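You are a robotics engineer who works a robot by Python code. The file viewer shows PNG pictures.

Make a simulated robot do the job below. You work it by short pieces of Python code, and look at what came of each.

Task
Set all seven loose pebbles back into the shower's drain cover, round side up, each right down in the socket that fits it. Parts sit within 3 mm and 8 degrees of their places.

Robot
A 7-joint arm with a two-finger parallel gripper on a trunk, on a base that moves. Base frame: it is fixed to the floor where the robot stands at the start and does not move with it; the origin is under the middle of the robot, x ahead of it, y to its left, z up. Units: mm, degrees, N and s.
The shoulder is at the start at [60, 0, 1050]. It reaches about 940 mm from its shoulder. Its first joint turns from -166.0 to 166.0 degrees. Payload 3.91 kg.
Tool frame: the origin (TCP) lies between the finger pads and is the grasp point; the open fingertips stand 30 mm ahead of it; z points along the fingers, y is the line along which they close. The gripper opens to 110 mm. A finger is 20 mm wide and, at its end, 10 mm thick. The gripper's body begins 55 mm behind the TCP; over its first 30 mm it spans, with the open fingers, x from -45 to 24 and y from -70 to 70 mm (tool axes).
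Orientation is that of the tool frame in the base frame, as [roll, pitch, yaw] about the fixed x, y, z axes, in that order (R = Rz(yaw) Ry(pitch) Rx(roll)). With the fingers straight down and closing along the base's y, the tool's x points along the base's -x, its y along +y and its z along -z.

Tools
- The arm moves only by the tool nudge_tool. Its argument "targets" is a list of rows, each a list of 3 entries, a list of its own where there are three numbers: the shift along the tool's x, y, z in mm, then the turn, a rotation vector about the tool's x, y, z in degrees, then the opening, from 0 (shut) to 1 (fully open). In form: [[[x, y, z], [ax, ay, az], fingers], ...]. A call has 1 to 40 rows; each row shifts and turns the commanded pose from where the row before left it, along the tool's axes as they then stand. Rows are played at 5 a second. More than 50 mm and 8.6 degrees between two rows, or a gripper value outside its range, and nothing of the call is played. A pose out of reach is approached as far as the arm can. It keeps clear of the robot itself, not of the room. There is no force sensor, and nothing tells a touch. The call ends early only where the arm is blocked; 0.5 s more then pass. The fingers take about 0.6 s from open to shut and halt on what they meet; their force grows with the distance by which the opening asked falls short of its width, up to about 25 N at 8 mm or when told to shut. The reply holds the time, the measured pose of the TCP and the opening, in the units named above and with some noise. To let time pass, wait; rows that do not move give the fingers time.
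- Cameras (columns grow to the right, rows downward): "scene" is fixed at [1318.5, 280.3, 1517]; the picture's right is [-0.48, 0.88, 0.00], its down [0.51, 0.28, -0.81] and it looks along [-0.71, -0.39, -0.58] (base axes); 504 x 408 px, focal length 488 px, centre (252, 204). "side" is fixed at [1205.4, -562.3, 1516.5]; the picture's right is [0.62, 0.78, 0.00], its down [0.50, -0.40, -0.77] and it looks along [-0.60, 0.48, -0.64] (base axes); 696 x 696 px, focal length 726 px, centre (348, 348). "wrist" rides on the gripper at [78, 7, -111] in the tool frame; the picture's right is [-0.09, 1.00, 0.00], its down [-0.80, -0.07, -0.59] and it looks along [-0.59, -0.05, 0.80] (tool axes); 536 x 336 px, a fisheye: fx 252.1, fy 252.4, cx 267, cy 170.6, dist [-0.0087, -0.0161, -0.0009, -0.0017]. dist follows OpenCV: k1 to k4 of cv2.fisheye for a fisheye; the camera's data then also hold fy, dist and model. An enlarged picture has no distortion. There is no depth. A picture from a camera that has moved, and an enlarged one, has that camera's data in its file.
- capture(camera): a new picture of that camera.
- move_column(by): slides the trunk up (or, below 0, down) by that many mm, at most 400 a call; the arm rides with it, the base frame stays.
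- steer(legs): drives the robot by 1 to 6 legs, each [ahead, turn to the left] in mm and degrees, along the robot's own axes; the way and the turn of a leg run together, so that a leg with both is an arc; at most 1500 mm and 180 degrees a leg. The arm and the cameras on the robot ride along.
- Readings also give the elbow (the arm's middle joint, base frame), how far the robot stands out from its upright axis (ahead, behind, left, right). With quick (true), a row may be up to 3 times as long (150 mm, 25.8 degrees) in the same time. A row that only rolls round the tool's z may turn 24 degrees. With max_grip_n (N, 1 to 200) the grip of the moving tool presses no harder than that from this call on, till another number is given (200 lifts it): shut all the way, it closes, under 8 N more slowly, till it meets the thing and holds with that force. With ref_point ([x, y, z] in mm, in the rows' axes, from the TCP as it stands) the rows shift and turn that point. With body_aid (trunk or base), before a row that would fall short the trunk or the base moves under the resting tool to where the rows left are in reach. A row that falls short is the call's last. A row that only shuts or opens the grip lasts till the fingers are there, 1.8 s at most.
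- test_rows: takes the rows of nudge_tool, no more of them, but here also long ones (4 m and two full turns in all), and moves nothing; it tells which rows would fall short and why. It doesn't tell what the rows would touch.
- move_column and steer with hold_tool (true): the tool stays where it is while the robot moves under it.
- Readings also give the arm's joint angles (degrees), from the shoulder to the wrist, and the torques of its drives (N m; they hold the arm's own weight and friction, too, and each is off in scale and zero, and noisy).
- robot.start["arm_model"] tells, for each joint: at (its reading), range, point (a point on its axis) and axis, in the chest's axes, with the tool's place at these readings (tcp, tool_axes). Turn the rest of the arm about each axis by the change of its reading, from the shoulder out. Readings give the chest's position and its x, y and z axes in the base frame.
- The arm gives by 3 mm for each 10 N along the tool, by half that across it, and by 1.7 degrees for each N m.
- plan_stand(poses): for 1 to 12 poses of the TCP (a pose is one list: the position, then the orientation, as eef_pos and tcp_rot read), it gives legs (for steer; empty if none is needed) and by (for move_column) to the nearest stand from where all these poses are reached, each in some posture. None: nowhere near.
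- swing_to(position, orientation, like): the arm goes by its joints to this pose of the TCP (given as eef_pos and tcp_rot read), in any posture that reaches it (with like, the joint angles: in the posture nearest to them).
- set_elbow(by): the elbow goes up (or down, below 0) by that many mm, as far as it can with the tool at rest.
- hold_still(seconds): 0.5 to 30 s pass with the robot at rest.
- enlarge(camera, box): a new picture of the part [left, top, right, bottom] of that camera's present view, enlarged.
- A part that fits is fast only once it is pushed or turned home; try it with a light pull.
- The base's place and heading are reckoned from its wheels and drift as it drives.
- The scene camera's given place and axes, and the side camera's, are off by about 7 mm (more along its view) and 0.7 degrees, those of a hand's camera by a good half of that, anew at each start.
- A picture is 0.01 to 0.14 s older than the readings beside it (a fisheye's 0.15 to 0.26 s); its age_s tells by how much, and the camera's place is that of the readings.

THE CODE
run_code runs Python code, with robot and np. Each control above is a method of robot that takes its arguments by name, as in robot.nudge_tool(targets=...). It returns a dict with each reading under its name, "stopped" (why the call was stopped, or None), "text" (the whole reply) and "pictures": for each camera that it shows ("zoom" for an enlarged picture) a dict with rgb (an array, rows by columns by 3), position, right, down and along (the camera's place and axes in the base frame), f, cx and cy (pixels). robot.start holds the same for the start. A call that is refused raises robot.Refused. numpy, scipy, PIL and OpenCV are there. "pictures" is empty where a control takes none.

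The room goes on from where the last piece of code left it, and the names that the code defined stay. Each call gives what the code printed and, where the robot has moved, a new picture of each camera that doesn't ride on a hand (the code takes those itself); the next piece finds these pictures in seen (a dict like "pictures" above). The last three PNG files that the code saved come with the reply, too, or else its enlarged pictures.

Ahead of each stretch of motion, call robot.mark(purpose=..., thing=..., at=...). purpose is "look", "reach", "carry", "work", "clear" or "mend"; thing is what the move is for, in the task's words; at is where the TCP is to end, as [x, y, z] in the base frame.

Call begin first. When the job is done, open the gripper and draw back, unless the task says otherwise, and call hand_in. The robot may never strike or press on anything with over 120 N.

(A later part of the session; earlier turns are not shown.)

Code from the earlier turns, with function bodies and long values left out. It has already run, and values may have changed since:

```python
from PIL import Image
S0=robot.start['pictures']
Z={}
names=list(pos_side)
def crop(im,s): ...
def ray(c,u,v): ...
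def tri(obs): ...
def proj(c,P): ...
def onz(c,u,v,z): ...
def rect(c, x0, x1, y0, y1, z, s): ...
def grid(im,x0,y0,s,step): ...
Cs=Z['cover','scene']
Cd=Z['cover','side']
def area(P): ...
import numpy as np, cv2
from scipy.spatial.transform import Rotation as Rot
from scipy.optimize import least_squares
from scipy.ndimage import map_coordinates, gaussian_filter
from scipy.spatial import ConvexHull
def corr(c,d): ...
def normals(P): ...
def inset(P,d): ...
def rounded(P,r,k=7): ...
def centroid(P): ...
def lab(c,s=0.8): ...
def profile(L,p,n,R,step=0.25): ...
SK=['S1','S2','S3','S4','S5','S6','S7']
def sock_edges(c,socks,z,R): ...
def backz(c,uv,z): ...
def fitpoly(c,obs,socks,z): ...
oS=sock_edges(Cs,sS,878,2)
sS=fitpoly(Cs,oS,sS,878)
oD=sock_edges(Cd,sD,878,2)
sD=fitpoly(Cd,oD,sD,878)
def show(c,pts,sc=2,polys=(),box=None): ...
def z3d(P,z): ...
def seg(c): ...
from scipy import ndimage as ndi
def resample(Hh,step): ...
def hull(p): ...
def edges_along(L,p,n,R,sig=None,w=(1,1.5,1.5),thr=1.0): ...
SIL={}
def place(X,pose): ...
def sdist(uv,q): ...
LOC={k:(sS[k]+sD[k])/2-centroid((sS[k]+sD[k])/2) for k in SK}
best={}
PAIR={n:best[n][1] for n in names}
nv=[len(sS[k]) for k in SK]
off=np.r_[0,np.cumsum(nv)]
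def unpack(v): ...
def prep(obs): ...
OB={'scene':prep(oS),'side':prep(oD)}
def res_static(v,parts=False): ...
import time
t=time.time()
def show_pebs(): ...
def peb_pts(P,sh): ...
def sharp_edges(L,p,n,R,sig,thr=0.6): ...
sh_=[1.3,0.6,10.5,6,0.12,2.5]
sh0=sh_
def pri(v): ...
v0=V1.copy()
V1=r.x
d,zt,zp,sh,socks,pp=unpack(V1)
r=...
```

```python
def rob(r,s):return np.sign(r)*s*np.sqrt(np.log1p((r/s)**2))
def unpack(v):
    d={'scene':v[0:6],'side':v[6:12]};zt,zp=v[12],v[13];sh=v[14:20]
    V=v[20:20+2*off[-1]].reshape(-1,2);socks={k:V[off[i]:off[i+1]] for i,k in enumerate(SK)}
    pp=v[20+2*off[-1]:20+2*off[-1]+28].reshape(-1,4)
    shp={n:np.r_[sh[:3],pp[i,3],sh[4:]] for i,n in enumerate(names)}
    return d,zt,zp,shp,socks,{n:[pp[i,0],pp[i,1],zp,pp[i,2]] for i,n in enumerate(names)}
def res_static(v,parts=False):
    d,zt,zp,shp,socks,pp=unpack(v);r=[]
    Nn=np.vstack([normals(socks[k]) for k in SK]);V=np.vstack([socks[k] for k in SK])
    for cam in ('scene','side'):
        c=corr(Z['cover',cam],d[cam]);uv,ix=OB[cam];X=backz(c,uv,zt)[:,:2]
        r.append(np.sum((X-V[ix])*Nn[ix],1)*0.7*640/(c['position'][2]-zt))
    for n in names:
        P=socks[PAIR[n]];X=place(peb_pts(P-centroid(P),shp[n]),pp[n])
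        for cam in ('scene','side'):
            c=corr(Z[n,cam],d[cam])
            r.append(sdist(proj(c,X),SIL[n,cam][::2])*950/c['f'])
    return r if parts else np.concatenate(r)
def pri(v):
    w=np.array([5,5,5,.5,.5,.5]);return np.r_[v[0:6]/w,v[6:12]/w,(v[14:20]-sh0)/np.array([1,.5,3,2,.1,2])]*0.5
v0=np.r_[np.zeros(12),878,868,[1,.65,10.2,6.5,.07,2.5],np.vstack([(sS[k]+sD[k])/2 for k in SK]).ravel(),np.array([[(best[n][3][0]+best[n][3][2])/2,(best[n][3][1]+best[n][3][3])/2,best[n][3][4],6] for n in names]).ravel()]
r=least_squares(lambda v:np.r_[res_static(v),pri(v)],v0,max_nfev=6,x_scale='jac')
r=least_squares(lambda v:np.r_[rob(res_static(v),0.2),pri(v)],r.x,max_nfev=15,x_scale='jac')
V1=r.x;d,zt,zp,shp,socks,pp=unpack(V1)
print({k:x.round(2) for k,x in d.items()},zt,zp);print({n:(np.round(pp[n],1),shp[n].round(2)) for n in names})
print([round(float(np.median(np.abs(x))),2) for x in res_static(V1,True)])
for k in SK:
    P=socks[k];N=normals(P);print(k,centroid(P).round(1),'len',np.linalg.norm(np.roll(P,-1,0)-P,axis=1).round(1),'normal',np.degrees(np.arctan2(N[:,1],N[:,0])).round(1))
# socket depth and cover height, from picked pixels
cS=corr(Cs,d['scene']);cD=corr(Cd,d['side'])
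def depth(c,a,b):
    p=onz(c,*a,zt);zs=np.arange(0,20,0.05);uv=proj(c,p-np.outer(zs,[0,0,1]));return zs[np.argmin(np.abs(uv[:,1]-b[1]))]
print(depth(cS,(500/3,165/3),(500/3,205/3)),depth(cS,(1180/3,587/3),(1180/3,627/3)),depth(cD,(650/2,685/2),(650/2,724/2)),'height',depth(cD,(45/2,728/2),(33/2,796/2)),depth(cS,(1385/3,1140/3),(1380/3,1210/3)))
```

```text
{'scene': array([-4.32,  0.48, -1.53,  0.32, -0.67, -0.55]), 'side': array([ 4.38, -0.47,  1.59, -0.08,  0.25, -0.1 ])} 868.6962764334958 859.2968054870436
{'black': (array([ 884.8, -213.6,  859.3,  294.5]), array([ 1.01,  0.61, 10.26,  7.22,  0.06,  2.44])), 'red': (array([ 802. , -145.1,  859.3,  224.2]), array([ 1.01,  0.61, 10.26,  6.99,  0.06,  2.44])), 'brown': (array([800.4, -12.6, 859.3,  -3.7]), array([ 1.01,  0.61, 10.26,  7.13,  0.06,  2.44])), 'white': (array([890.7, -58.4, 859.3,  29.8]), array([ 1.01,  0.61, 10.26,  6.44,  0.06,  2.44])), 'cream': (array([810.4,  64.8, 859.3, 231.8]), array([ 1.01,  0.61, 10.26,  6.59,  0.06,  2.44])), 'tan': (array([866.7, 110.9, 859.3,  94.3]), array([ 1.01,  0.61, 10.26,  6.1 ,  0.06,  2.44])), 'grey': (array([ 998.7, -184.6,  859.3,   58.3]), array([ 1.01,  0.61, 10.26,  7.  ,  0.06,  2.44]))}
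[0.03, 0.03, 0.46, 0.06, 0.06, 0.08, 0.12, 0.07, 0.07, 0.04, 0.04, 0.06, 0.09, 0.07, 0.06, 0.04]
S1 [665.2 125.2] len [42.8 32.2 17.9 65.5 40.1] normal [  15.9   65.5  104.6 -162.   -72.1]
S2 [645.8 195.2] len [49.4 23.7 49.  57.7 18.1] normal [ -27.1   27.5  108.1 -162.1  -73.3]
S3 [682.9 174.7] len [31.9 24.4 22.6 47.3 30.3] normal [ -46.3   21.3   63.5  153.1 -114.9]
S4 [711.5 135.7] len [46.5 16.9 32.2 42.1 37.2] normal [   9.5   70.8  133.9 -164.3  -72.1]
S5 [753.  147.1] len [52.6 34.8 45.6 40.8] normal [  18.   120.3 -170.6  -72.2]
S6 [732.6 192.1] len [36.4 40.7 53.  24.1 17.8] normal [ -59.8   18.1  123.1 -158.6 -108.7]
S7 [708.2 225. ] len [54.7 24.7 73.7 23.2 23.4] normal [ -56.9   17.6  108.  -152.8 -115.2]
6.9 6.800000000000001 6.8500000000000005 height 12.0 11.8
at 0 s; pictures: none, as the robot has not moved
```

```python
E={}
E['a']=robot.enlarge(camera='side',box=[545,335,675,465])['pictures']['zoom']
E['b']=robot.enlarge(camera='scene',box=[255,325,355,406])['pictures']['zoom']
E['c']=robot.enlarge(camera='side',box=[460,130,696,366])['pictures']['zoom']
E['d']=robot.enlarge(camera='scene',box=[330,230,504,370])['pictures']['zoom']
def pad(im,h=696):return np.vstack([im,np.zeros((h-im.shape[0],im.shape[1],3),np.uint8)]) if im.shape[0]<h else im
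Image.fromarray(np.hstack([E['a']['rgb'],pad(cv2.resize(E['b']['rgb'],None,fx=1.5,fy=1.5))])).save('m1.png')
Image.fromarray(np.hstack([E['c']['rgb'],pad(cv2.resize(E['d']['rgb'],None,fx=1.5,fy=1.5))])).save('m2.png')
# height of the pebbles' tops from texture parallax
for n in ('grey','red','brown','cream','white','tan'):
    sc=[]
    for h in np.arange(11,20,0.25):
        x,y=pp[n][:2];ims=[]
        for cam in ('side','scene'):
            g=rect(corr(Z[n,cam],d[cam]),x-9,x+9,y-9,y+9,zp+h,4).astype(float)[...,1:].mean(-1);g=gaussian_filter(g,1.5)-gaussian_filter(g,8);ims.append((g-g.mean())/(g.std()+1e-6))
        sc.append((round(float((ims[0]*ims[1]).mean()),2),h))
    print(n,max(sc))
```

```text
grey (0.81, np.float64(15.25))
red (0.75, np.float64(15.5))
brown (0.73, np.float64(15.25))
cream (0.8, np.float64(15.25))
white (0.38, np.float64(15.0))
tan (0.89, np.float64(15.25))
at 0 s; pictures: m1.png, m2.png
```

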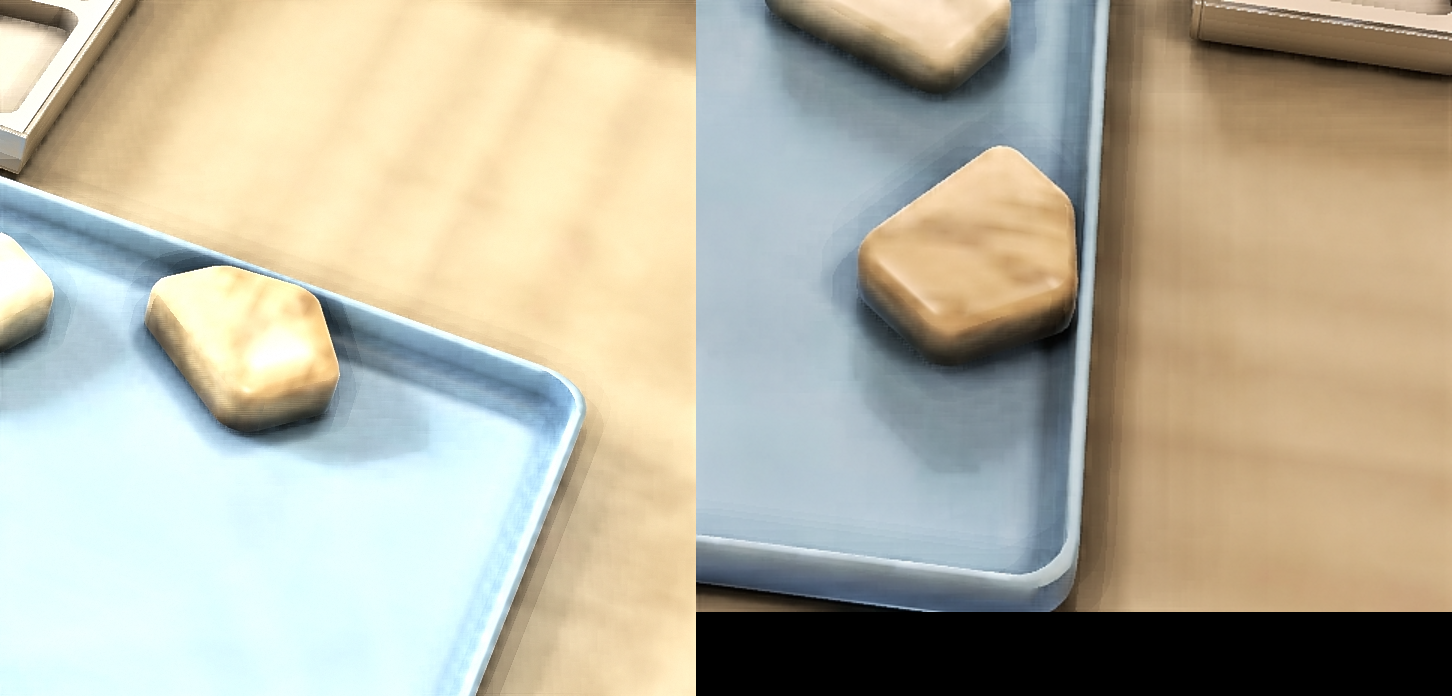

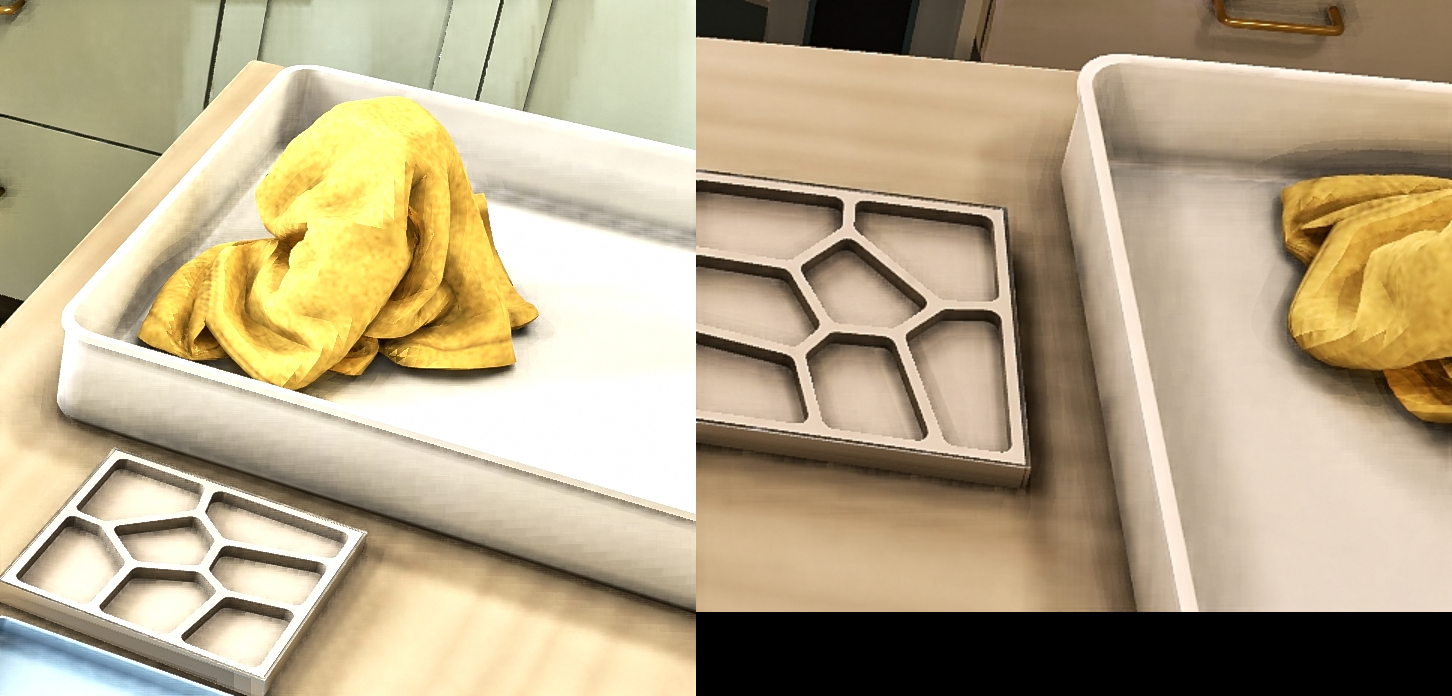

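```python
def CC(c,cam):return corr(c,d[cam])
def line3(c1,p1,c2,p2):
    # 3d line from two image lines
    pl=[]
    for c,(a,b) in ((c1,p1),(c2,p2)):
        n=np.cross(ray(c,*a),ray(c,*b));pl.append((n/np.linalg.norm(n),c['position']))
    out=[]
    for a in p1:
        r_=ray(c1,*a);n,o=pl[1];out.append(c1['position']+r_*((o-c1['position'])@n)/(r_@n))
    return np.array(out)
f2=lambda u,v:((u-696)/1.5,v/1.5)
rim=line3(CC(E['a'],'side'),[(20,190),(520,367)],CC(E['b'],'scene'),[f2(1102,20),f2(1073,530)]);print('rim',rim.round(1))
bas=line3(CC(E['c'],'side'),[(90,332),(690,514)],CC(E['d'],'scene'),[f2(1088,105),f2(1185,600)]);print('basin',bas.round(1))
G={'red':(12.6,0),'grey':(114,0),'cream':(19.7,0),'tan':(64.3,0),'black':(106.3,0),'brown':(22,0),'white':(18,0)}
def outline(n):
    P=socks[PAIR[n]];return rounded(inset(P-centroid(P),shp[n][0]),6.5,8)[0]
def rot2(a):a=np.radians(a);return np.array([[np.cos(a),-np.sin(a)],[np.sin(a),np.cos(a)]])
def grasp_geom(n,psi,lat):
    O=resample(outline(n),0.2)[0];u=rot2(psi)[:,0];t=rot2(psi)[:,1]
    m=np.abs(O@t-lat)<=10;s=O[m]@u;lo,hi=s.min(),s.max();L=(O[m]@t)
    return u*(lo+hi)/2+t*lat,hi-lo,(L[s<lo+0.15].min().round(1),L[s<lo+0.15].max().round(1)),(L[s>hi-0.15].min().round(1),L[s>hi-0.15].max().round(1))
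def plot(G,extra=12):
    s=3.2;x0,y0=590,-270
    im=np.full((int(460*s),int(560*s),3),255,np.uint8)
    def pl(P,col,cl=True):cv2.polylines(im,[np.round(np.c_[(P[:,1]-y0)*s,(P[:,0]-x0)*s]*16).astype(np.int32)],cl,col,1,cv2.LINE_AA,4)
    pl(np.array([rim[0,:2]+(rim[0,:2]-rim[1,:2])*1.2,rim[1,:2]]),(0,0,255),False);pl(bas[:,:2],(0,0,0),False)
    cols=[(255,0,0),(100,100,100),(0,160,0),(200,140,0),(0,0,0),(140,60,0),(200,0,200)]
    for col,(n,(psi,lat)) in zip(cols,G.items()):
        g,w,c1,c2=grasp_geom(n,psi,lat);print(n,g.round(1),round(w,1),c1,c2)
        for c,a,ex in ((centroid(socks[PAIR[n]]),0,2),(np.array(pp[n][:2]),pp[n][3],extra)):
            pl(outline(n)@rot2(a).T+c,col);cv2.circle(im,(int((c[1]-y0)*s),int((c[0]-x0)*s)),2,col,-1)
            for sg in (1,-1):
                F=np.array([[0,-10],[10,-10],[10,10],[0,10]])+[(w+ex)/2,0];F=F*[sg,1]
                pl((F@rot2(psi).T+g)@rot2(a).T+c,col)
    Image.fromarray(im).save('plan.png')
plot(G)
```

```text
rim [[797.4 109.3 868.9]
 [914.  152.8 868.3]]
basin [[570.8 229.9 917.3]
 [860.6 337.5 911.8]]
red [-0.6 -0.1] 38.9 (np.float64(7.4), np.float64(9.9)) (np.float64(7.4), np.float64(10.0))
grey [-0.2  0.4] 48.2 (np.float64(-9.9), np.float64(-7.0)) (np.float64(-9.9), np.float64(-8.7))
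cream [-1.3 -0.5] 49.0 (np.float64(1.1), np.float64(7.7)) (np.float64(4.6), np.float64(9.8))
tan [0.2 0.3] 45.0 (np.float64(-0.1), np.float64(9.9)) (np.float64(-1.3), np.float64(9.9))
black [-0.6  2.2] 62.9 (np.float64(4.6), np.float64(9.9)) (np.float64(5.0), np.float64(10.0))
brown [1.1 0.5] 70.2 (np.float64(8.1), np.float64(9.9)) (np.float64(4.0), np.float64(7.5))
white [3.7 1.2] 50.4 (np.float64(-9.8), np.float64(10.0)) (np.float64(3.1), np.float64(5.7))
at 0 s; pictures: plan.png
```

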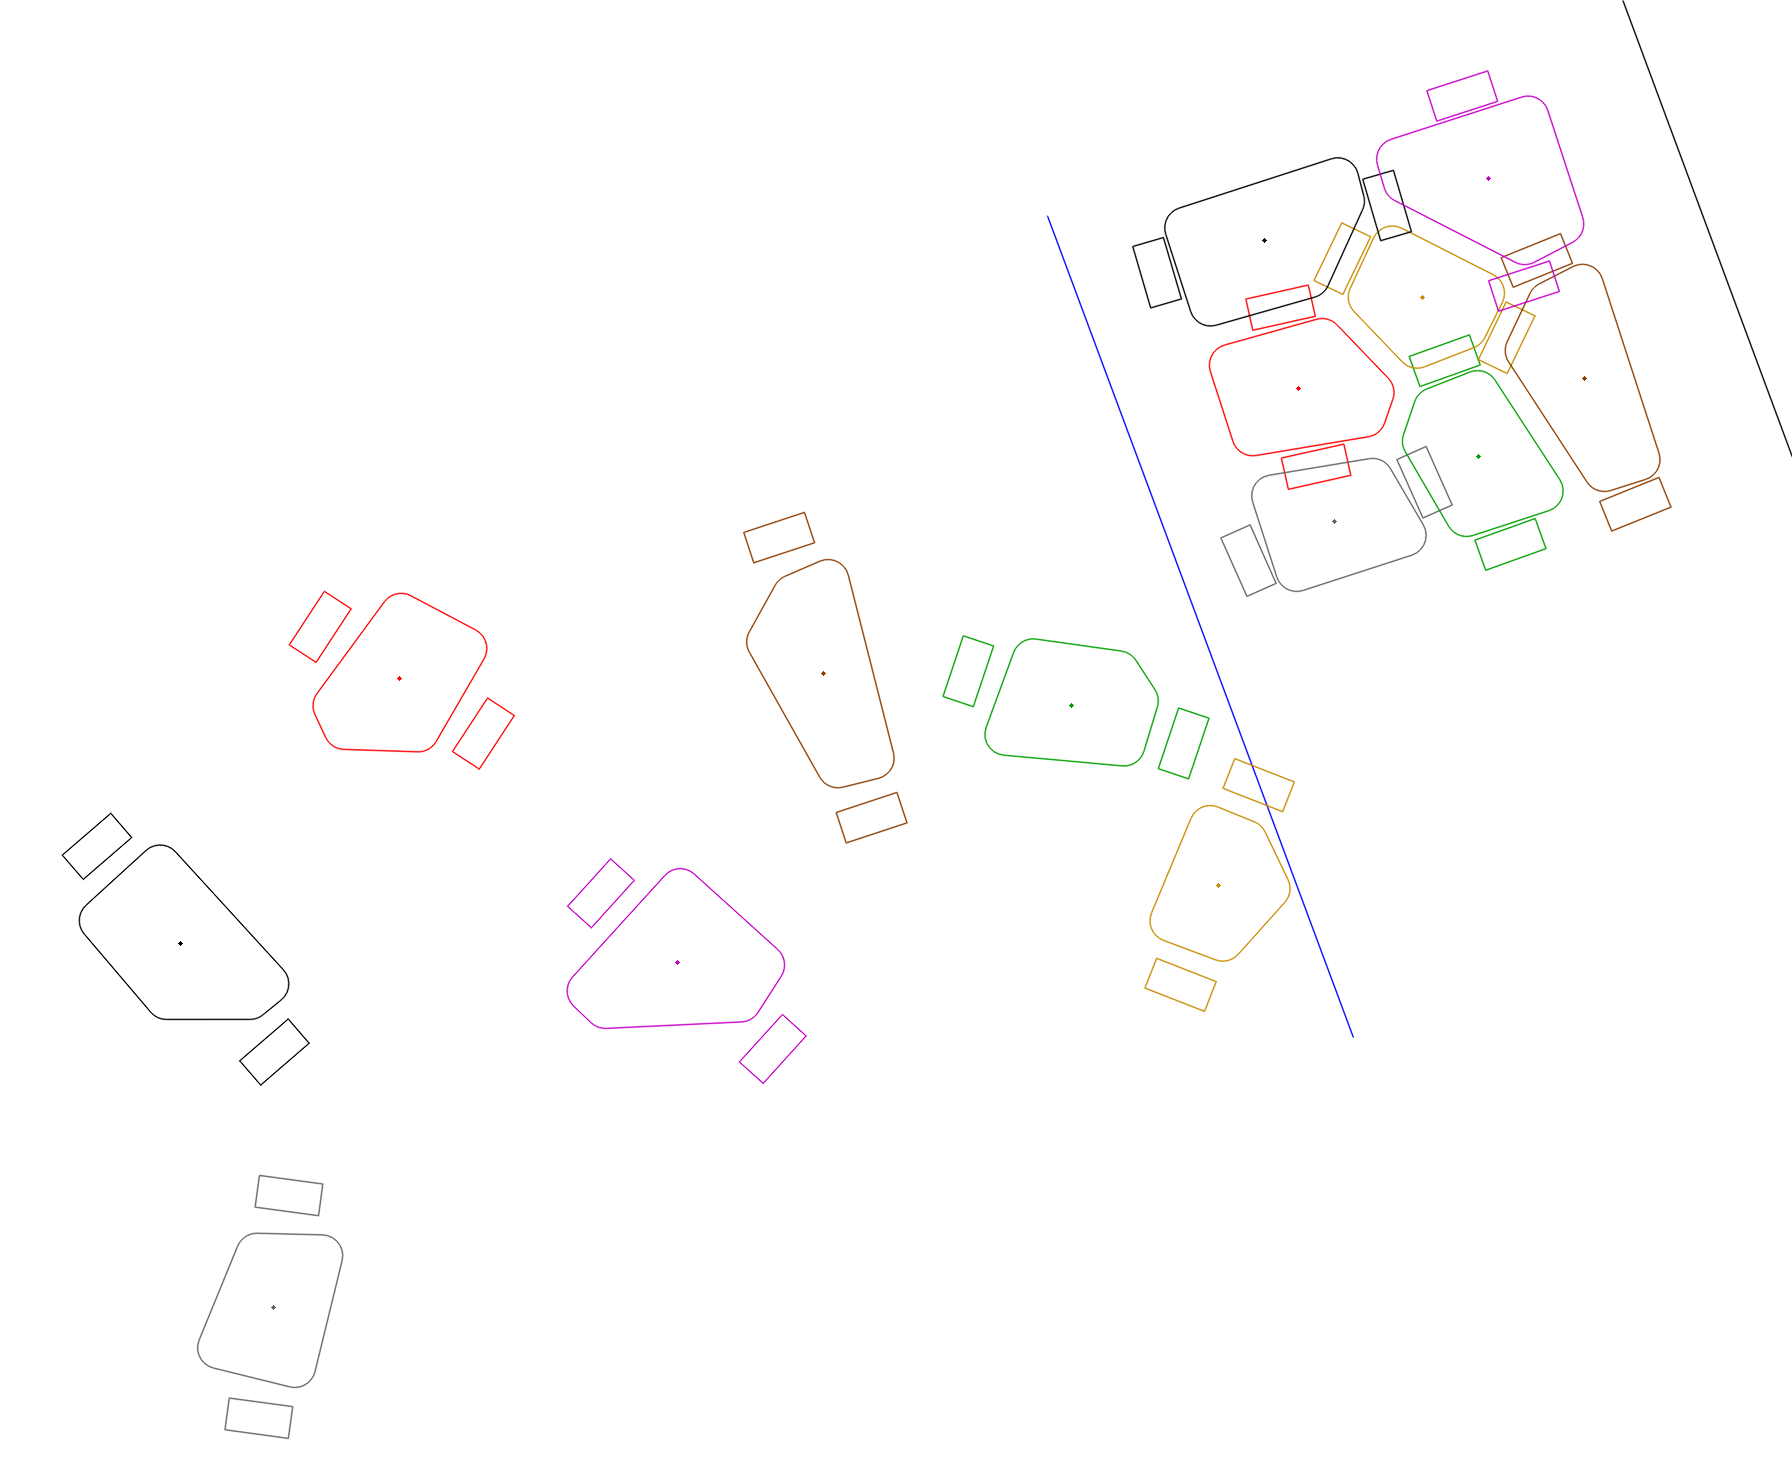

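```python
ORDER=['red','grey','cream','tan','black','brown','white']
rd=(rim[1,:2]-rim[0,:2]);rd/=np.linalg.norm(rd);rn=np.array([-rd[1],rd[0]])
def fingers(g,w,psi,ex):
    out=[]
    for sg in (1,-1):
        F=(np.array([[0,-10],[10,-10],[10,10],[0,10]])+[(w+ex)/2,0])*[sg,1];out.append(F@rot2(psi).T+g)
    return out
OUTL={n:resample(outline(n),0.25) for n in names}
def evalg(n,psi,lat,ex=8):
    O,N=OUTL[n];u=rot2(psi)[:,0];t=rot2(psi)[:,1]
    m=np.abs(O@t-lat)<=10;s=O[m]@u;i,j=s.argmin(),s.argmax();w=s[j]-s[i];g=u*(s[i]+s[j])/2+t*lat
    l=O[m][j]-O[m][i];l/=np.linalg.norm(l)
    fa=np.degrees(max(np.arccos(np.clip(l@N[m][j],-1,1)),np.arccos(np.clip(-l@N[m][i],-1,1))))
    offc=abs(l[0]*O[m][j][1]-l[1]*O[m][j][0])
    cr=min(-((F@rot2(pp[n][3]).T+pp[n][:2]-rim[0,:2])@rn).max()-1.5 for F in fingers(g,w,psi,ex))
    cn={}
    for o in ORDER[:ORDER.index(n)]:
        Q=outline(o)+centroid(socks[PAIR[o]])
        x=min(sdist(Q,resample(hull(F+centroid(socks[PAIR[n]])),1)[0]).min() for F in fingers(g,w,psi,4))
        if x<6:cn[o]=round(float(x),1)
    return dict(w=round(float(w),1),ct=((O[m][i]@t).round(1).item(),(O[m][j]@t).round(1).item()),fa=round(float(fa)),off=round(float(offc),1),rim=round(float(cr),1),nb=cn)
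for psi in (65,70,75,80,85,90,95):
    for lat in (4,7,10,13,16):print('tan',psi,lat,evalg('tan',psi,lat,6))
for n,ps,ls in (('red',(12.6,),(-7,-4,0)),('grey',(114,),(0,4,7)),('cream',(19.7,),(0,3,6)),('black',(106.3,),(5,7,9,11)),('brown',(22,),(2,4,6,8)),('white',(18,),(3,5,7,9))):
    for psi in ps:
        for lat in ls:print(n,psi,lat,evalg(n,psi,lat,10))
```

```text
tan 65 4 {'w': 45.0, 'ct': (10.3, 8.9), 'fa': 3, 'off': 9.6, 'rim': -6.9, 'nb': {}}
tan 65 7 {'w': 45.0, 'ct': (10.3, 8.9), 'fa': 3, 'off': 9.6, 'rim': -4.6, 'nb': {}}
tan 65 10 {'w': 45.0, 'ct': (10.3, 8.9), 'fa': 3, 'off': 9.6, 'rim': -2.3, 'nb': {}}
tan 65 13 {'w': 45.0, 'ct': (10.3, 8.9), 'fa': 3, 'off': 9.6, 'rim': -0.1, 'nb': {}}
tan 65 16 {'w': 45.0, 'ct': (10.3, 8.9), 'fa': 3, 'off': 9.6, 'rim': 2.2, 'nb': {}}
tan 70 4 {'w': 46.2, 'ct': (-5.1, 8.4), 'fa': 17, 'off': 1.4, 'rim': -5.2, 'nb': {}}
tan 70 7 {'w': 46.0, 'ct': (-2.8, 8.4), 'fa': 18, 'off': 2.6, 'rim': -2.7, 'nb': {}}
tan 70 10 {'w': 45.7, 'ct': (0.2, 8.4), 'fa': 15, 'off': 4.1, 'rim': -0.3, 'nb': {}}
tan 70 13 {'w': 45.5, 'ct': (3.2, 8.4), 'fa': 11, 'off': 5.6, 'rim': 2.1, 'nb': {}}
tan 70 16 {'w': 45.2, 'ct': (6.2, 8.4), 'fa': 8, 'off': 7.2, 'rim': 4.5, 'nb': {}}
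tan 75 4 {'w': 47.3, 'ct': (-4.1, 6.3), 'fa': 13, 'off': 0.9, 'rim': -3.1, 'nb': {}}
tan 75 7 {'w': 47.1, 'ct': (-2.8, 6.3), 'fa': 19, 'off': 1.6, 'rim': -0.5, 'nb': {}}
tan 75 10 {'w': 46.6, 'ct': (0.2, 6.3), 'fa': 17, 'off': 3.1, 'rim': 2.0, 'nb': {}}
tan 75 13 {'w': 46.1, 'ct': (3.1, 6.3), 'fa': 14, 'off': 4.6, 'rim': 4.6, 'nb': {}}
tan 75 16 {'w': 45.6, 'ct': (6.1, 6.3), 'fa': 10, 'off': 6.2, 'rim': 7.2, 'nb': {}}
tan 80 4 {'w': 48.0, 'ct': (-3.1, 4.4), 'fa': 11, 'off': 0.5, 'rim': -0.7, 'nb': {'red': 5.8}}
tan 80 7 {'w': 48.0, 'ct': (-2.8, 4.4), 'fa': 11, 'off': 0.6, 'rim': 2.0, 'nb': {}}
tan 80 10 {'w': 47.5, 'ct': (0.2, 4.4), 'fa': 20, 'off': 2.2, 'rim': 4.7, 'nb': {}}
tan 80 13 {'w': 46.7, 'ct': (3.1, 4.4), 'fa': 16, 'off': 3.7, 'rim': 7.4, 'nb': {}}
tan 80 16 {'w': 45.7, 'ct': (6.2, 6.1), 'fa': 15, 'off': 6.2, 'rim': 10.1, 'nb': {}}
tan 85 4 {'w': 48.6, 'ct': (-1.3, 3.5), 'fa': 6, 'off': 1.0, 'rim': 2.0, 'nb': {'red': 3.2}}
tan 85 7 {'w': 48.6, 'ct': (-1.3, 3.5), 'fa': 6, 'off': 1.0, 'rim': 4.8, 'nb': {}}
tan 85 10 {'w': 48.4, 'ct': (0.2, 3.5), 'fa': 16, 'off': 1.8, 'rim': 7.6, 'nb': {}}
tan 85 13 {'w': 47.4, 'ct': (3.1, 3.5), 'fa': 20, 'off': 3.3, 'rim': 10.4, 'nb': {}}
tan 85 16 {'w': 45.5, 'ct': (6.1, 6.1), 'fa': 28, 'off': 6.1, 'rim': 13.4, 'nb': {}}
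tan 90 4 {'w': 48.8, 'ct': (-0.3, 1.3), 'fa': 3, 'off': 0.5, 'rim': 4.9, 'nb': {'red': 0.5}}
tan 90 7 {'w': 48.8, 'ct': (-0.3, 1.3), 'fa': 3, 'off': 0.5, 'rim': 7.8, 'nb': {'red': 3.5}}
tan 90 10 {'w': 48.8, 'ct': (0.2, 1.3), 'fa': 3, 'off': 0.7, 'rim': 10.7, 'nb': {}}
tan 90 13 {'w': 47.8, 'ct': (3.2, 3.2), 'fa': 23, 'off': 3.2, 'rim': 13.6, 'nb': {}}
tan 90 16 {'w': 44.6, 'ct': (6.2, 6.2), 'fa': 47, 'off': 6.2, 'rim': 17.0, 'nb': {}}
tan 95 4 {'w': 48.8, 'ct': (1.8, -0.7), 'fa': 2, 'off': 0.6, 'rim': 8.0, 'nb': {'red': -2.3}}
tan 95 7 {'w': 48.8, 'ct': (1.8, -0.7), 'fa': 2, 'off': 0.6, 'rim': 11.0, 'nb': {'red': 0.7}}
tan 95 10 {'w': 48.8, 'ct': (1.8, 0.0), 'fa': 5, 'off': 0.9, 'rim': 13.9, 'nb': {'red': 3.7}}
tan 95 13 {'w': 47.7, 'ct': (3.0, 3.1), 'fa': 31, 'off': 3.1, 'rim': 17.0, 'nb': {}}
tan 95 16 {'w': 43.0, 'ct': (6.0, 6.0), 'fa': 58, 'off': 6.0, 'rim': 20.6, 'nb': {}}
red 12.6 -7 {'w': 38.2, 'ct': (3.0, 3.0), 'fa': 3, 'off': 3.0, 'rim': 204.3, 'nb': {}}
red 12.6 -4 {'w': 38.5, 'ct': (6.0, 6.0), 'fa': 3, 'off': 6.0, 'rim': 206.6, 'nb': {}}
red 12.6 0 {'w': 38.9, 'ct': (9.9, 9.9), 'fa': 3, 'off': 9.9, 'rim': 209.7, 'nb': {}}
grey 114 0 {'w': 48.2, 'ct': (-8.3, -9.8), 'fa': 8, 'off': 9.0, 'rim': 316.8, 'nb': {}}
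grey 114 4 {'w': 47.5, 'ct': (-6.0, -5.8), 'fa': 6, 'off': 5.9, 'rim': 320.5, 'nb': {}}
grey 114 7 {'w': 46.9, 'ct': (-3.0, -2.8), 'fa': 6, 'off': 2.9, 'rim': 323.3, 'nb': {'red': 3.7}}
cream 19.7 0 {'w': 49.0, 'ct': (6.1, 9.9), 'fa': 6, 'off': 8.1, 'rim': 6.8, 'nb': {}}
cream 19.7 3 {'w': 49.1, 'ct': (6.1, 12.9), 'fa': 10, 'off': 9.6, 'rim': 8.7, 'nb': {}}
cream 19.7 6 {'w': 49.1, 'ct': (6.1, 14.9), 'fa': 11, 'off': 10.5, 'rim': 10.5, 'nb': {}}
black 106.3 5 {'w': 63.0, 'ct': (10.7, 12.0), 'fa': 3, 'off': 11.3, 'rim': 300.6, 'nb': {'tan': 1.4}}
black 106.3 7 {'w': 63.0, 'ct': (10.7, 12.0), 'fa': 3, 'off': 11.3, 'rim': 298.7, 'nb': {'tan': 3.4}}
black 106.3 9 {'w': 63.0, 'ct': (10.7, 12.0), 'fa': 3, 'off': 11.3, 'rim': 296.9, 'nb': {'tan': 5.4}}
black 106.3 11 {'w': 63.0, 'ct': (10.7, 12.0), 'fa': 3, 'off': 11.3, 'rim': 295.0, 'nb': {}}
brown 22 2 {'w': 70.2, 'ct': (9.9, 5.8), 'fa': 5, 'off': 7.9, 'rim': 100.0, 'nb': {'tan': 4.7}}
brown 22 4 {'w': 70.2, 'ct': (9.9, 5.8), 'fa': 5, 'off': 7.9, 'rim': 98.0, 'nb': {}}
brown 22 6 {'w': 70.2, 'ct': (9.9, 5.8), 'fa': 5, 'off': 7.9, 'rim': 96.0, 'nb': {}}
brown 22 8 {'w': 70.2, 'ct': (9.9, 5.8), 'fa': 5, 'off': 7.9, 'rim': 94.0, 'nb': {}}
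white 18 3 {'w': 50.4, 'ct': (-6.8, 4.4), 'fa': 13, 'off': 2.0, 'rim': 156.4, 'nb': {'tan': -0.8, 'brown': -6.4}}
white 18 5 {'w': 50.4, 'ct': (-4.8, 4.4), 'fa': 10, 'off': 0.9, 'rim': 154.6, 'nb': {'tan': 1.2, 'brown': -6.8}}
white 18 7 {'w': 50.4, 'ct': (-2.8, 4.4), 'fa': 8, 'off': 0.2, 'rim': 152.9, 'nb': {'tan': 3.2, 'brown': -7.0}}
white 18 9 {'w': 50.4, 'ct': (-0.8, 4.4), 'fa': 6, 'off': 1.4, 'rim': 151.1, 'nb': {'tan': 5.2, 'brown': -7.0}}
at 0 s; pictures: none, as the robot has not moved
```

```python
G={'red':(12.6,-5),'grey':(114,5),'cream':(19.7,1),'tan':(87,6.5),'black':(106.3,8),'brown':(22,5),'white':(18,7)}
sc_,sd_=CC(S0['scene'],'scene'),CC(S0['side'],'side')
for a,b in (((321,132),(174,234)),((449,160),(330,175))):print(tri([(sc_,*a),(sd_,*b)]))
ed=np.array([onz(sd_,42,682,zt-12),onz(sd_,480,234,zt-12),onz(sc_,0,208,zt-12),onz(sc_,415,245,zt-12)]);print(ed.round())
en=np.array([0.938,0.347]);print(ed[:,:2]@en)
def drive(legs):
    x=np.array([4.7,2.1]);h=0;out=[]
    for L,T in legs:
        for i in range(20):
            h+=T/40;x=x+rot2(h)[:,0]*L/20;h+=T/40;out.append((x,h))
    return out
pth=drive([[140,-30],[170,38]])
print(pth[-1],max((x+rot2(h)@[180,258])@en for x,h in pth),[(pth[-1][0]+rot2(pth[-1][1])@c).round() for c in ([250,250],[250,-250],[60,0])])
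print(robot.plan_stand(poses=[[1000,-187,900,180,0,262],[650,195,905,180,0,288],[1000,-187,960,180,0,262]]))
```

```text
(array([ 169.10588996, -121.91433246,  880.27207867]), [np.float64(1.6178390509680198), np.float64(1.6178390509679983)])
(array([167.99727188, 216.44602038, 886.36944412]), [np.float64(1.919372626444279), np.float64(1.9193726264442987)])
[[ 781. -586.  857.]
 [ 475.  317.  857.]
 [ 806. -640.  857.]
 [ 490.  215.  857.]]
[529.4120593  555.23980639 533.85181712 534.23936162]
(array([302.23638728, -65.57093103]), 7.999999999999986) 491.6085228129991 [array([515., 217.]), array([ 585., -278.]), array([362., -57.])]
{'stopped': None, 'text': 'legs: [[0.0, -11.3], [382.4, 0.0], [0.0, 11.3]]\nby: 100.0', 'legs': [[0.0, -11.3], [382.4, 0.0], [0.0, 11.3]], 'by': 100.0, 'pictures': {}}
at 0 s; pictures: scene, side
```

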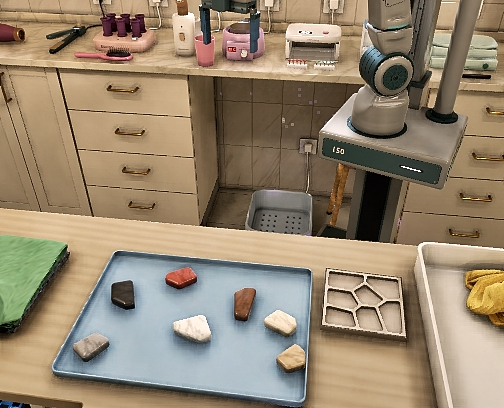

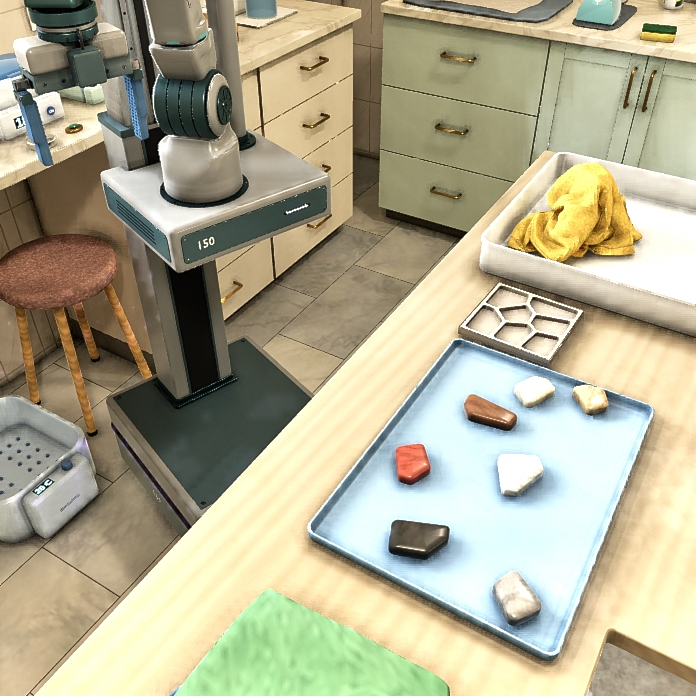

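```python
robot.mark(purpose='reach',thing='the loose pebbles on the tray',at=[702,-301,1181])
R_=robot.steer(legs=[[140,-30],[170,38]])
print(R_['text'])
```

```text
clock: 3.8
eef_pos: [694.2, -305.3, 1181.1]
tcp_rot: [-180.0, 0.0, -172.6]
width: 109.9
joint angles: [51.1, 5.2, 8.8, 97.5, -0.8, 77.4, -42.1]
joint torques: [0.55, -11.79, 1.42, -8.59, 0.19, -0.02, 0.2]
elbow: [403.4, -106.1, 1423.4]
trunk travel left (down, up): [-495.0, 115.0]
robot x, y, heading: [286.6, -65.3, 7.1]
stands out: [424.0, 252.0, 258.0, 357.0]
chest position: [291.9, -68.9, 1049.8]
chest axes: [[0.9919, 0.1267, -0.0002], [-0.1267, 0.9919, -0.0001], [0.0002, 0.0001, 1.0]]
at 4 s; pictures: scene, side
```

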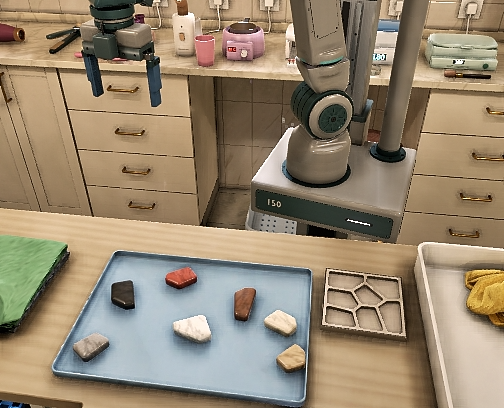

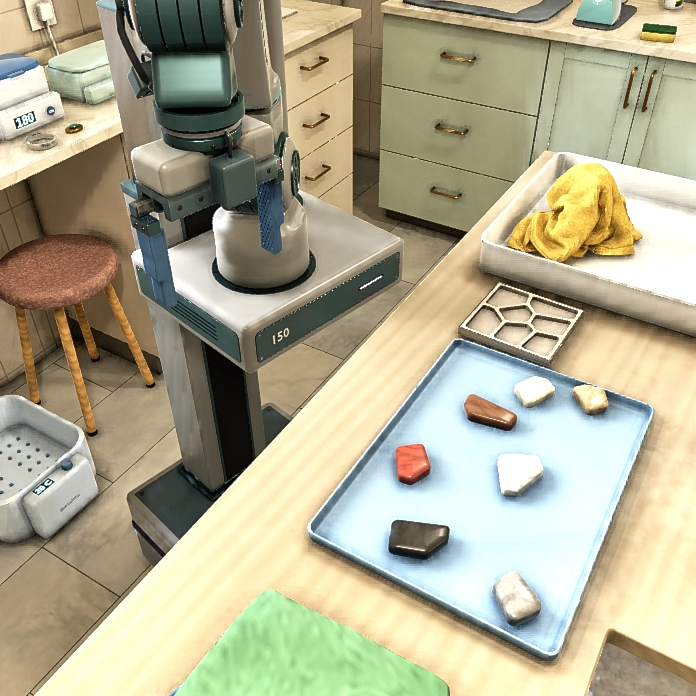

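```python
def toolT(r):
    return np.array(r['eef_pos'],float),Rot.from_euler('xyz',r['tcp_rot'],degrees=True).as_matrix()
def zoom_at(cam,P,half=None):
    c=CC(S0[cam],cam);u,v=proj(c,P)
    if cam=='side':h=half or 58;box=[u-h,v-h,u+h,v+h]
    else:h=half or 42;box=[u-h,v-h*408/504,u+h,v+h*408/504]
    H,W=S0[cam]['rgb'].shape[:2]
    dx=max(0,-box[0])-max(0,box[2]-W);dy=max(0,-box[1])-max(0,box[3]-H)
    box=[int(round(b+e)) for b,e in zip(box,(dx,dy,dx,dy))]
    r=robot.enlarge(camera=cam,box=box);RD.append(r);return r['pictures']['zoom']
RD=[]
p,Rm=toolT(R_)
F0={}
for sg in (1,-1):
    for cam in ('side','scene'):
        F0[sg,cam]=zoom_at(cam,p+Rm@[0,sg*60,10])
print({k:v for k,v in RD[0].items() if k not in('pictures',)})
def fbox(sg,w,z0=-20):
    return np.array([[x,sg*(w/2+y),z] for x in(-10,10) for y in (0,10) for z in (z0,30)])
def drawbox(im,c,X,sc):
    uv=proj(c,X)*sc-0.5
    for i in range(8):
        for j in range(i):
            if bin(i^j).count('1')==1:cv2.line(im,tuple((uv[i]*16).astype(int).tolist()),tuple((uv[j]*16).astype(int).tolist()),(255,255,0),1,cv2.LINE_AA,4)
rows=[]
for cam,sc in (('side',1),('scene',696/504)):
    row=[]
    for sg in (-1,1):
        c=CC(F0[sg,cam],cam);im=cv2.resize(c['rgb'],None,fx=sc,fy=sc,interpolation=cv2.INTER_CUBIC);drawbox(im,c,fbox(sg,109.9)@Rm.T+p,sc);row.append(im)
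    rows.append(np.hstack(row))
Image.fromarray(np.vstack(rows)).save('m1.png')
```

```text
{'stopped': None, 'text': '6.00 times; it has an f, cx and cy of its own', '6.00 times; it has an f, cx and cy of its own': ''}
at 4 s; pictures: m1.png
```

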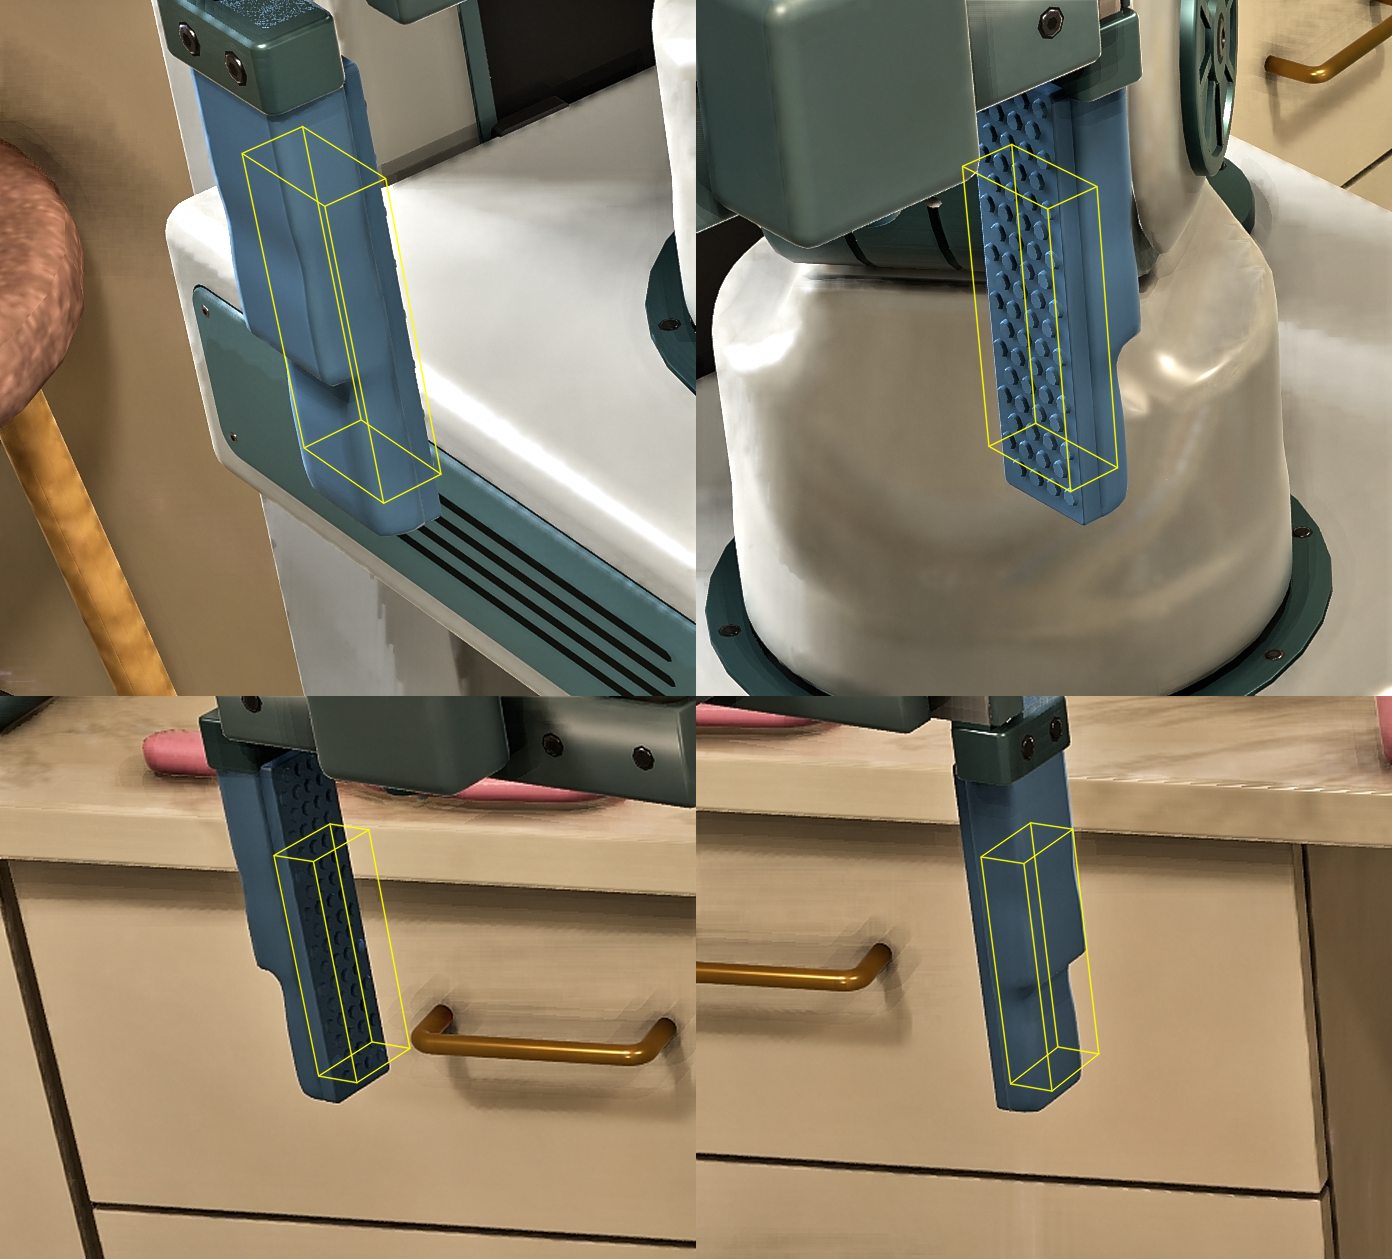

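```python
def tile(c,ctr,half,size=600,step=10):
    x0,y0=int(ctr[0]-half),int(ctr[1]-half);sc=size/(2*half)
    M=np.array([[sc,0,(-x0+0.5)*sc-0.5],[0,sc,(-y0+0.5)*sc-0.5]])
    im=cv2.warpAffine(c['rgb'],M,(size,size),flags=cv2.INTER_CUBIC)
    im=np.clip(255*(im/255.)**0.7,0,255).astype(np.uint8)
    for x in range((x0//step+1)*step,x0+2*half,step):
        X=int((x-x0)*sc);cv2.line(im,(X,0),(X,8),(255,255,0),1)
        if x%(2*step)==0:cv2.putText(im,str(x),(X-12,20),0,0.4,(255,255,0),1)
    for y in range((y0//step+1)*step,y0+2*half,step):
        Y=int((y-y0)*sc);cv2.line(im,(0,Y),(8,Y),(255,255,0),1)
        if y%(2*step)==0:cv2.putText(im,str(y),(10,Y+4),0,0.4,(255,255,0),1)
    return im,(x0,y0,sc)
t=[tile(F0[-1,'side'],(370,480),75),tile(F0[1,'side'],(370,475),75),tile(F0[-1,'scene'],(250,265),50),tile(F0[1,'scene'],(250,270),50)]
Image.fromarray(np.vstack([np.hstack([t[0][0],t[1][0]]),np.hstack([t[2][0],t[3][0]])])).save('m1.png');print([x[1] for x in t])
rr=[robot.capture(camera='wrist') for i in range(3)]
for r in rr:print(r['text'][:200],r['pictures']['wrist']['position'])
Image.fromarray(rr[0]['pictures']['wrist']['rgb']).resize((1072,672),Image.BICUBIC).save('w.png')
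```

```text
[(295, 405, 4.0), (295, 400, 4.0), (200, 215, 6.0), (200, 220, 6.0)]
taken [ 616.3 -308.1 1292.6]
taken [ 616.3 -308.1 1292.6]
taken [ 616.3 -308.1 1292.6]
at 4 s; pictures: m1.png, w.png
```

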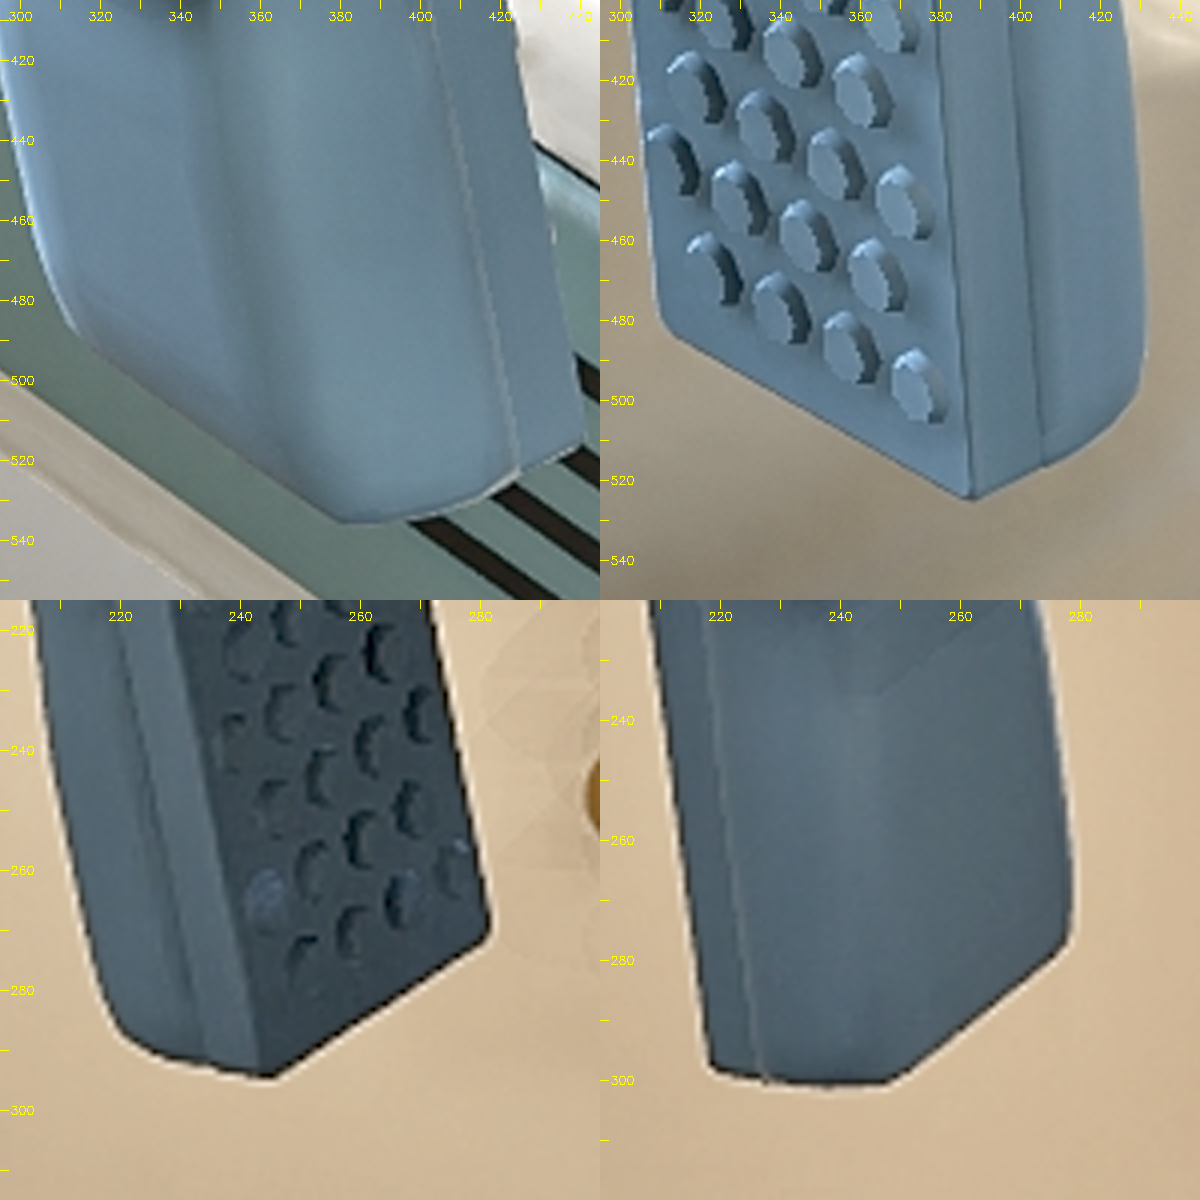

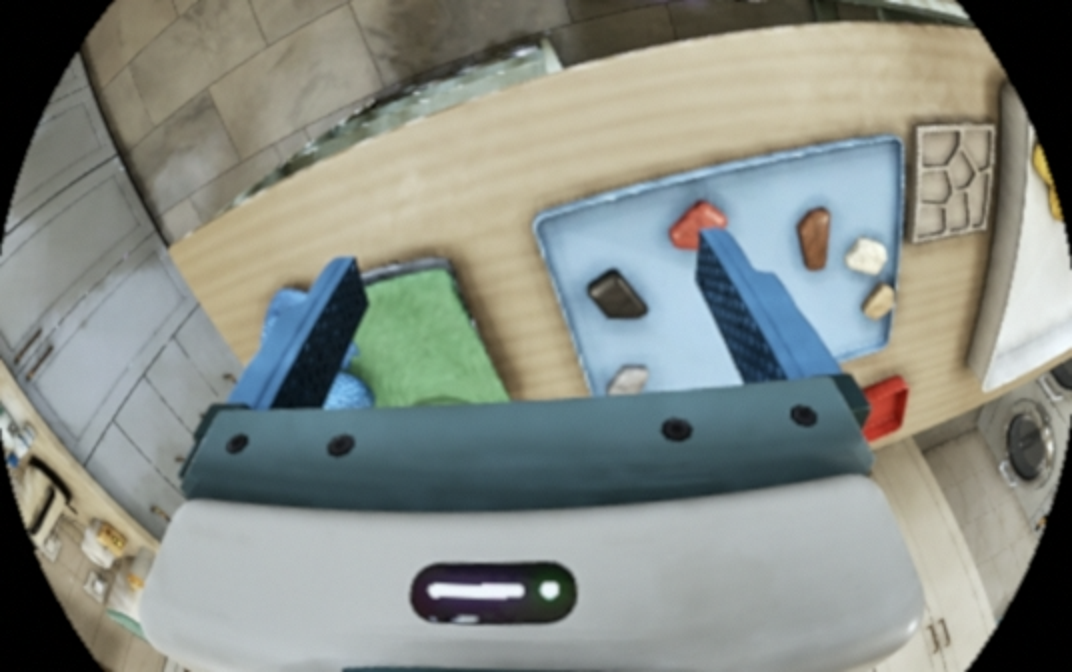

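```python
a,e=tri([(CC(F0[-1,'side'],'side'),441.5,516),(CC(F0[-1,'scene'],'scene'),244.5,295)]);print(a,e,Rm.T@(a-p))
b,e=tri([(CC(F0[1,'side'],'side'),388,525.5),(CC(F0[1,'scene'],'scene'),218,299)]);print(b,e,Rm.T@(b-p))
print(np.linalg.norm(a-b))
a2=onz(CC(F0[-1,'scene'],'scene'),282.5,271,a[2]);b2=onz(CC(F0[1,'side'],'side'),310.5,482.5,b[2]);print(Rm.T@(a2-p),Rm.T@(b2-p))
print('cam - arm',(a+b)/2-(p+Rm@[-10,0,30]))
zw=robot.enlarge(camera='wrist',box=[150,90,420,200])['pictures']['zoom'];print({k:v for k,v in zw.items() if k!='rgb'},zw['rgb'].shape)
zw2=robot.enlarge(camera='wrist',box=[310,90,400,146])['pictures']['zoom'];print({k:v for k,v in zw2.items() if k!='rgb'},zw2['rgb'].shape)
```

```text
[ 715.28693522 -361.29603245 1147.23388105] [np.float64(0.03558981648383569), np.float64(0.03558981648387109)] [-13.69926315 -58.24555499  33.86611895]
[ 701.46595347 -250.24000374 1147.12124168] [np.float64(0.08869752584918678), np.float64(0.08869752584929234)] [-14.29692159  53.66558768  33.97875832]
111.91279523430873
[  5.5986049  -57.95636701  33.86611895] [ 4.67265257 53.69307811 33.97875832]
cam - arm [ 4.25973272 -1.75597406 -3.92243864]
{'position': array([ 616.3, -308.1, 1292.6]), 'right': array([-3.970e-02,  9.992e-01,  3.000e-04]), 'down': array([0.8037, 0.0317, 0.5942]), 'along': array([ 0.5938,  0.0238, -0.8043]), 'f': 426.9, 'cx': 223.2, 'cy': 321.3, 'age_s': 0.256} (536, 536, 3)
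{'position': array([ 616.3, -308.1, 1292.6]), 'right': array([-3.970e-02,  9.992e-01,  3.000e-04]), 'down': array([0.8037, 0.0317, 0.5942]), 'along': array([ 0.5938,  0.0238, -0.8043]), 'f': 1222.2, 'cx': -211.1, 'cy': 554.2, 'age_s': 0.256} (536, 536, 3)
at 4 s; pictures: 040_zoom.png, 041_zoom.png
```

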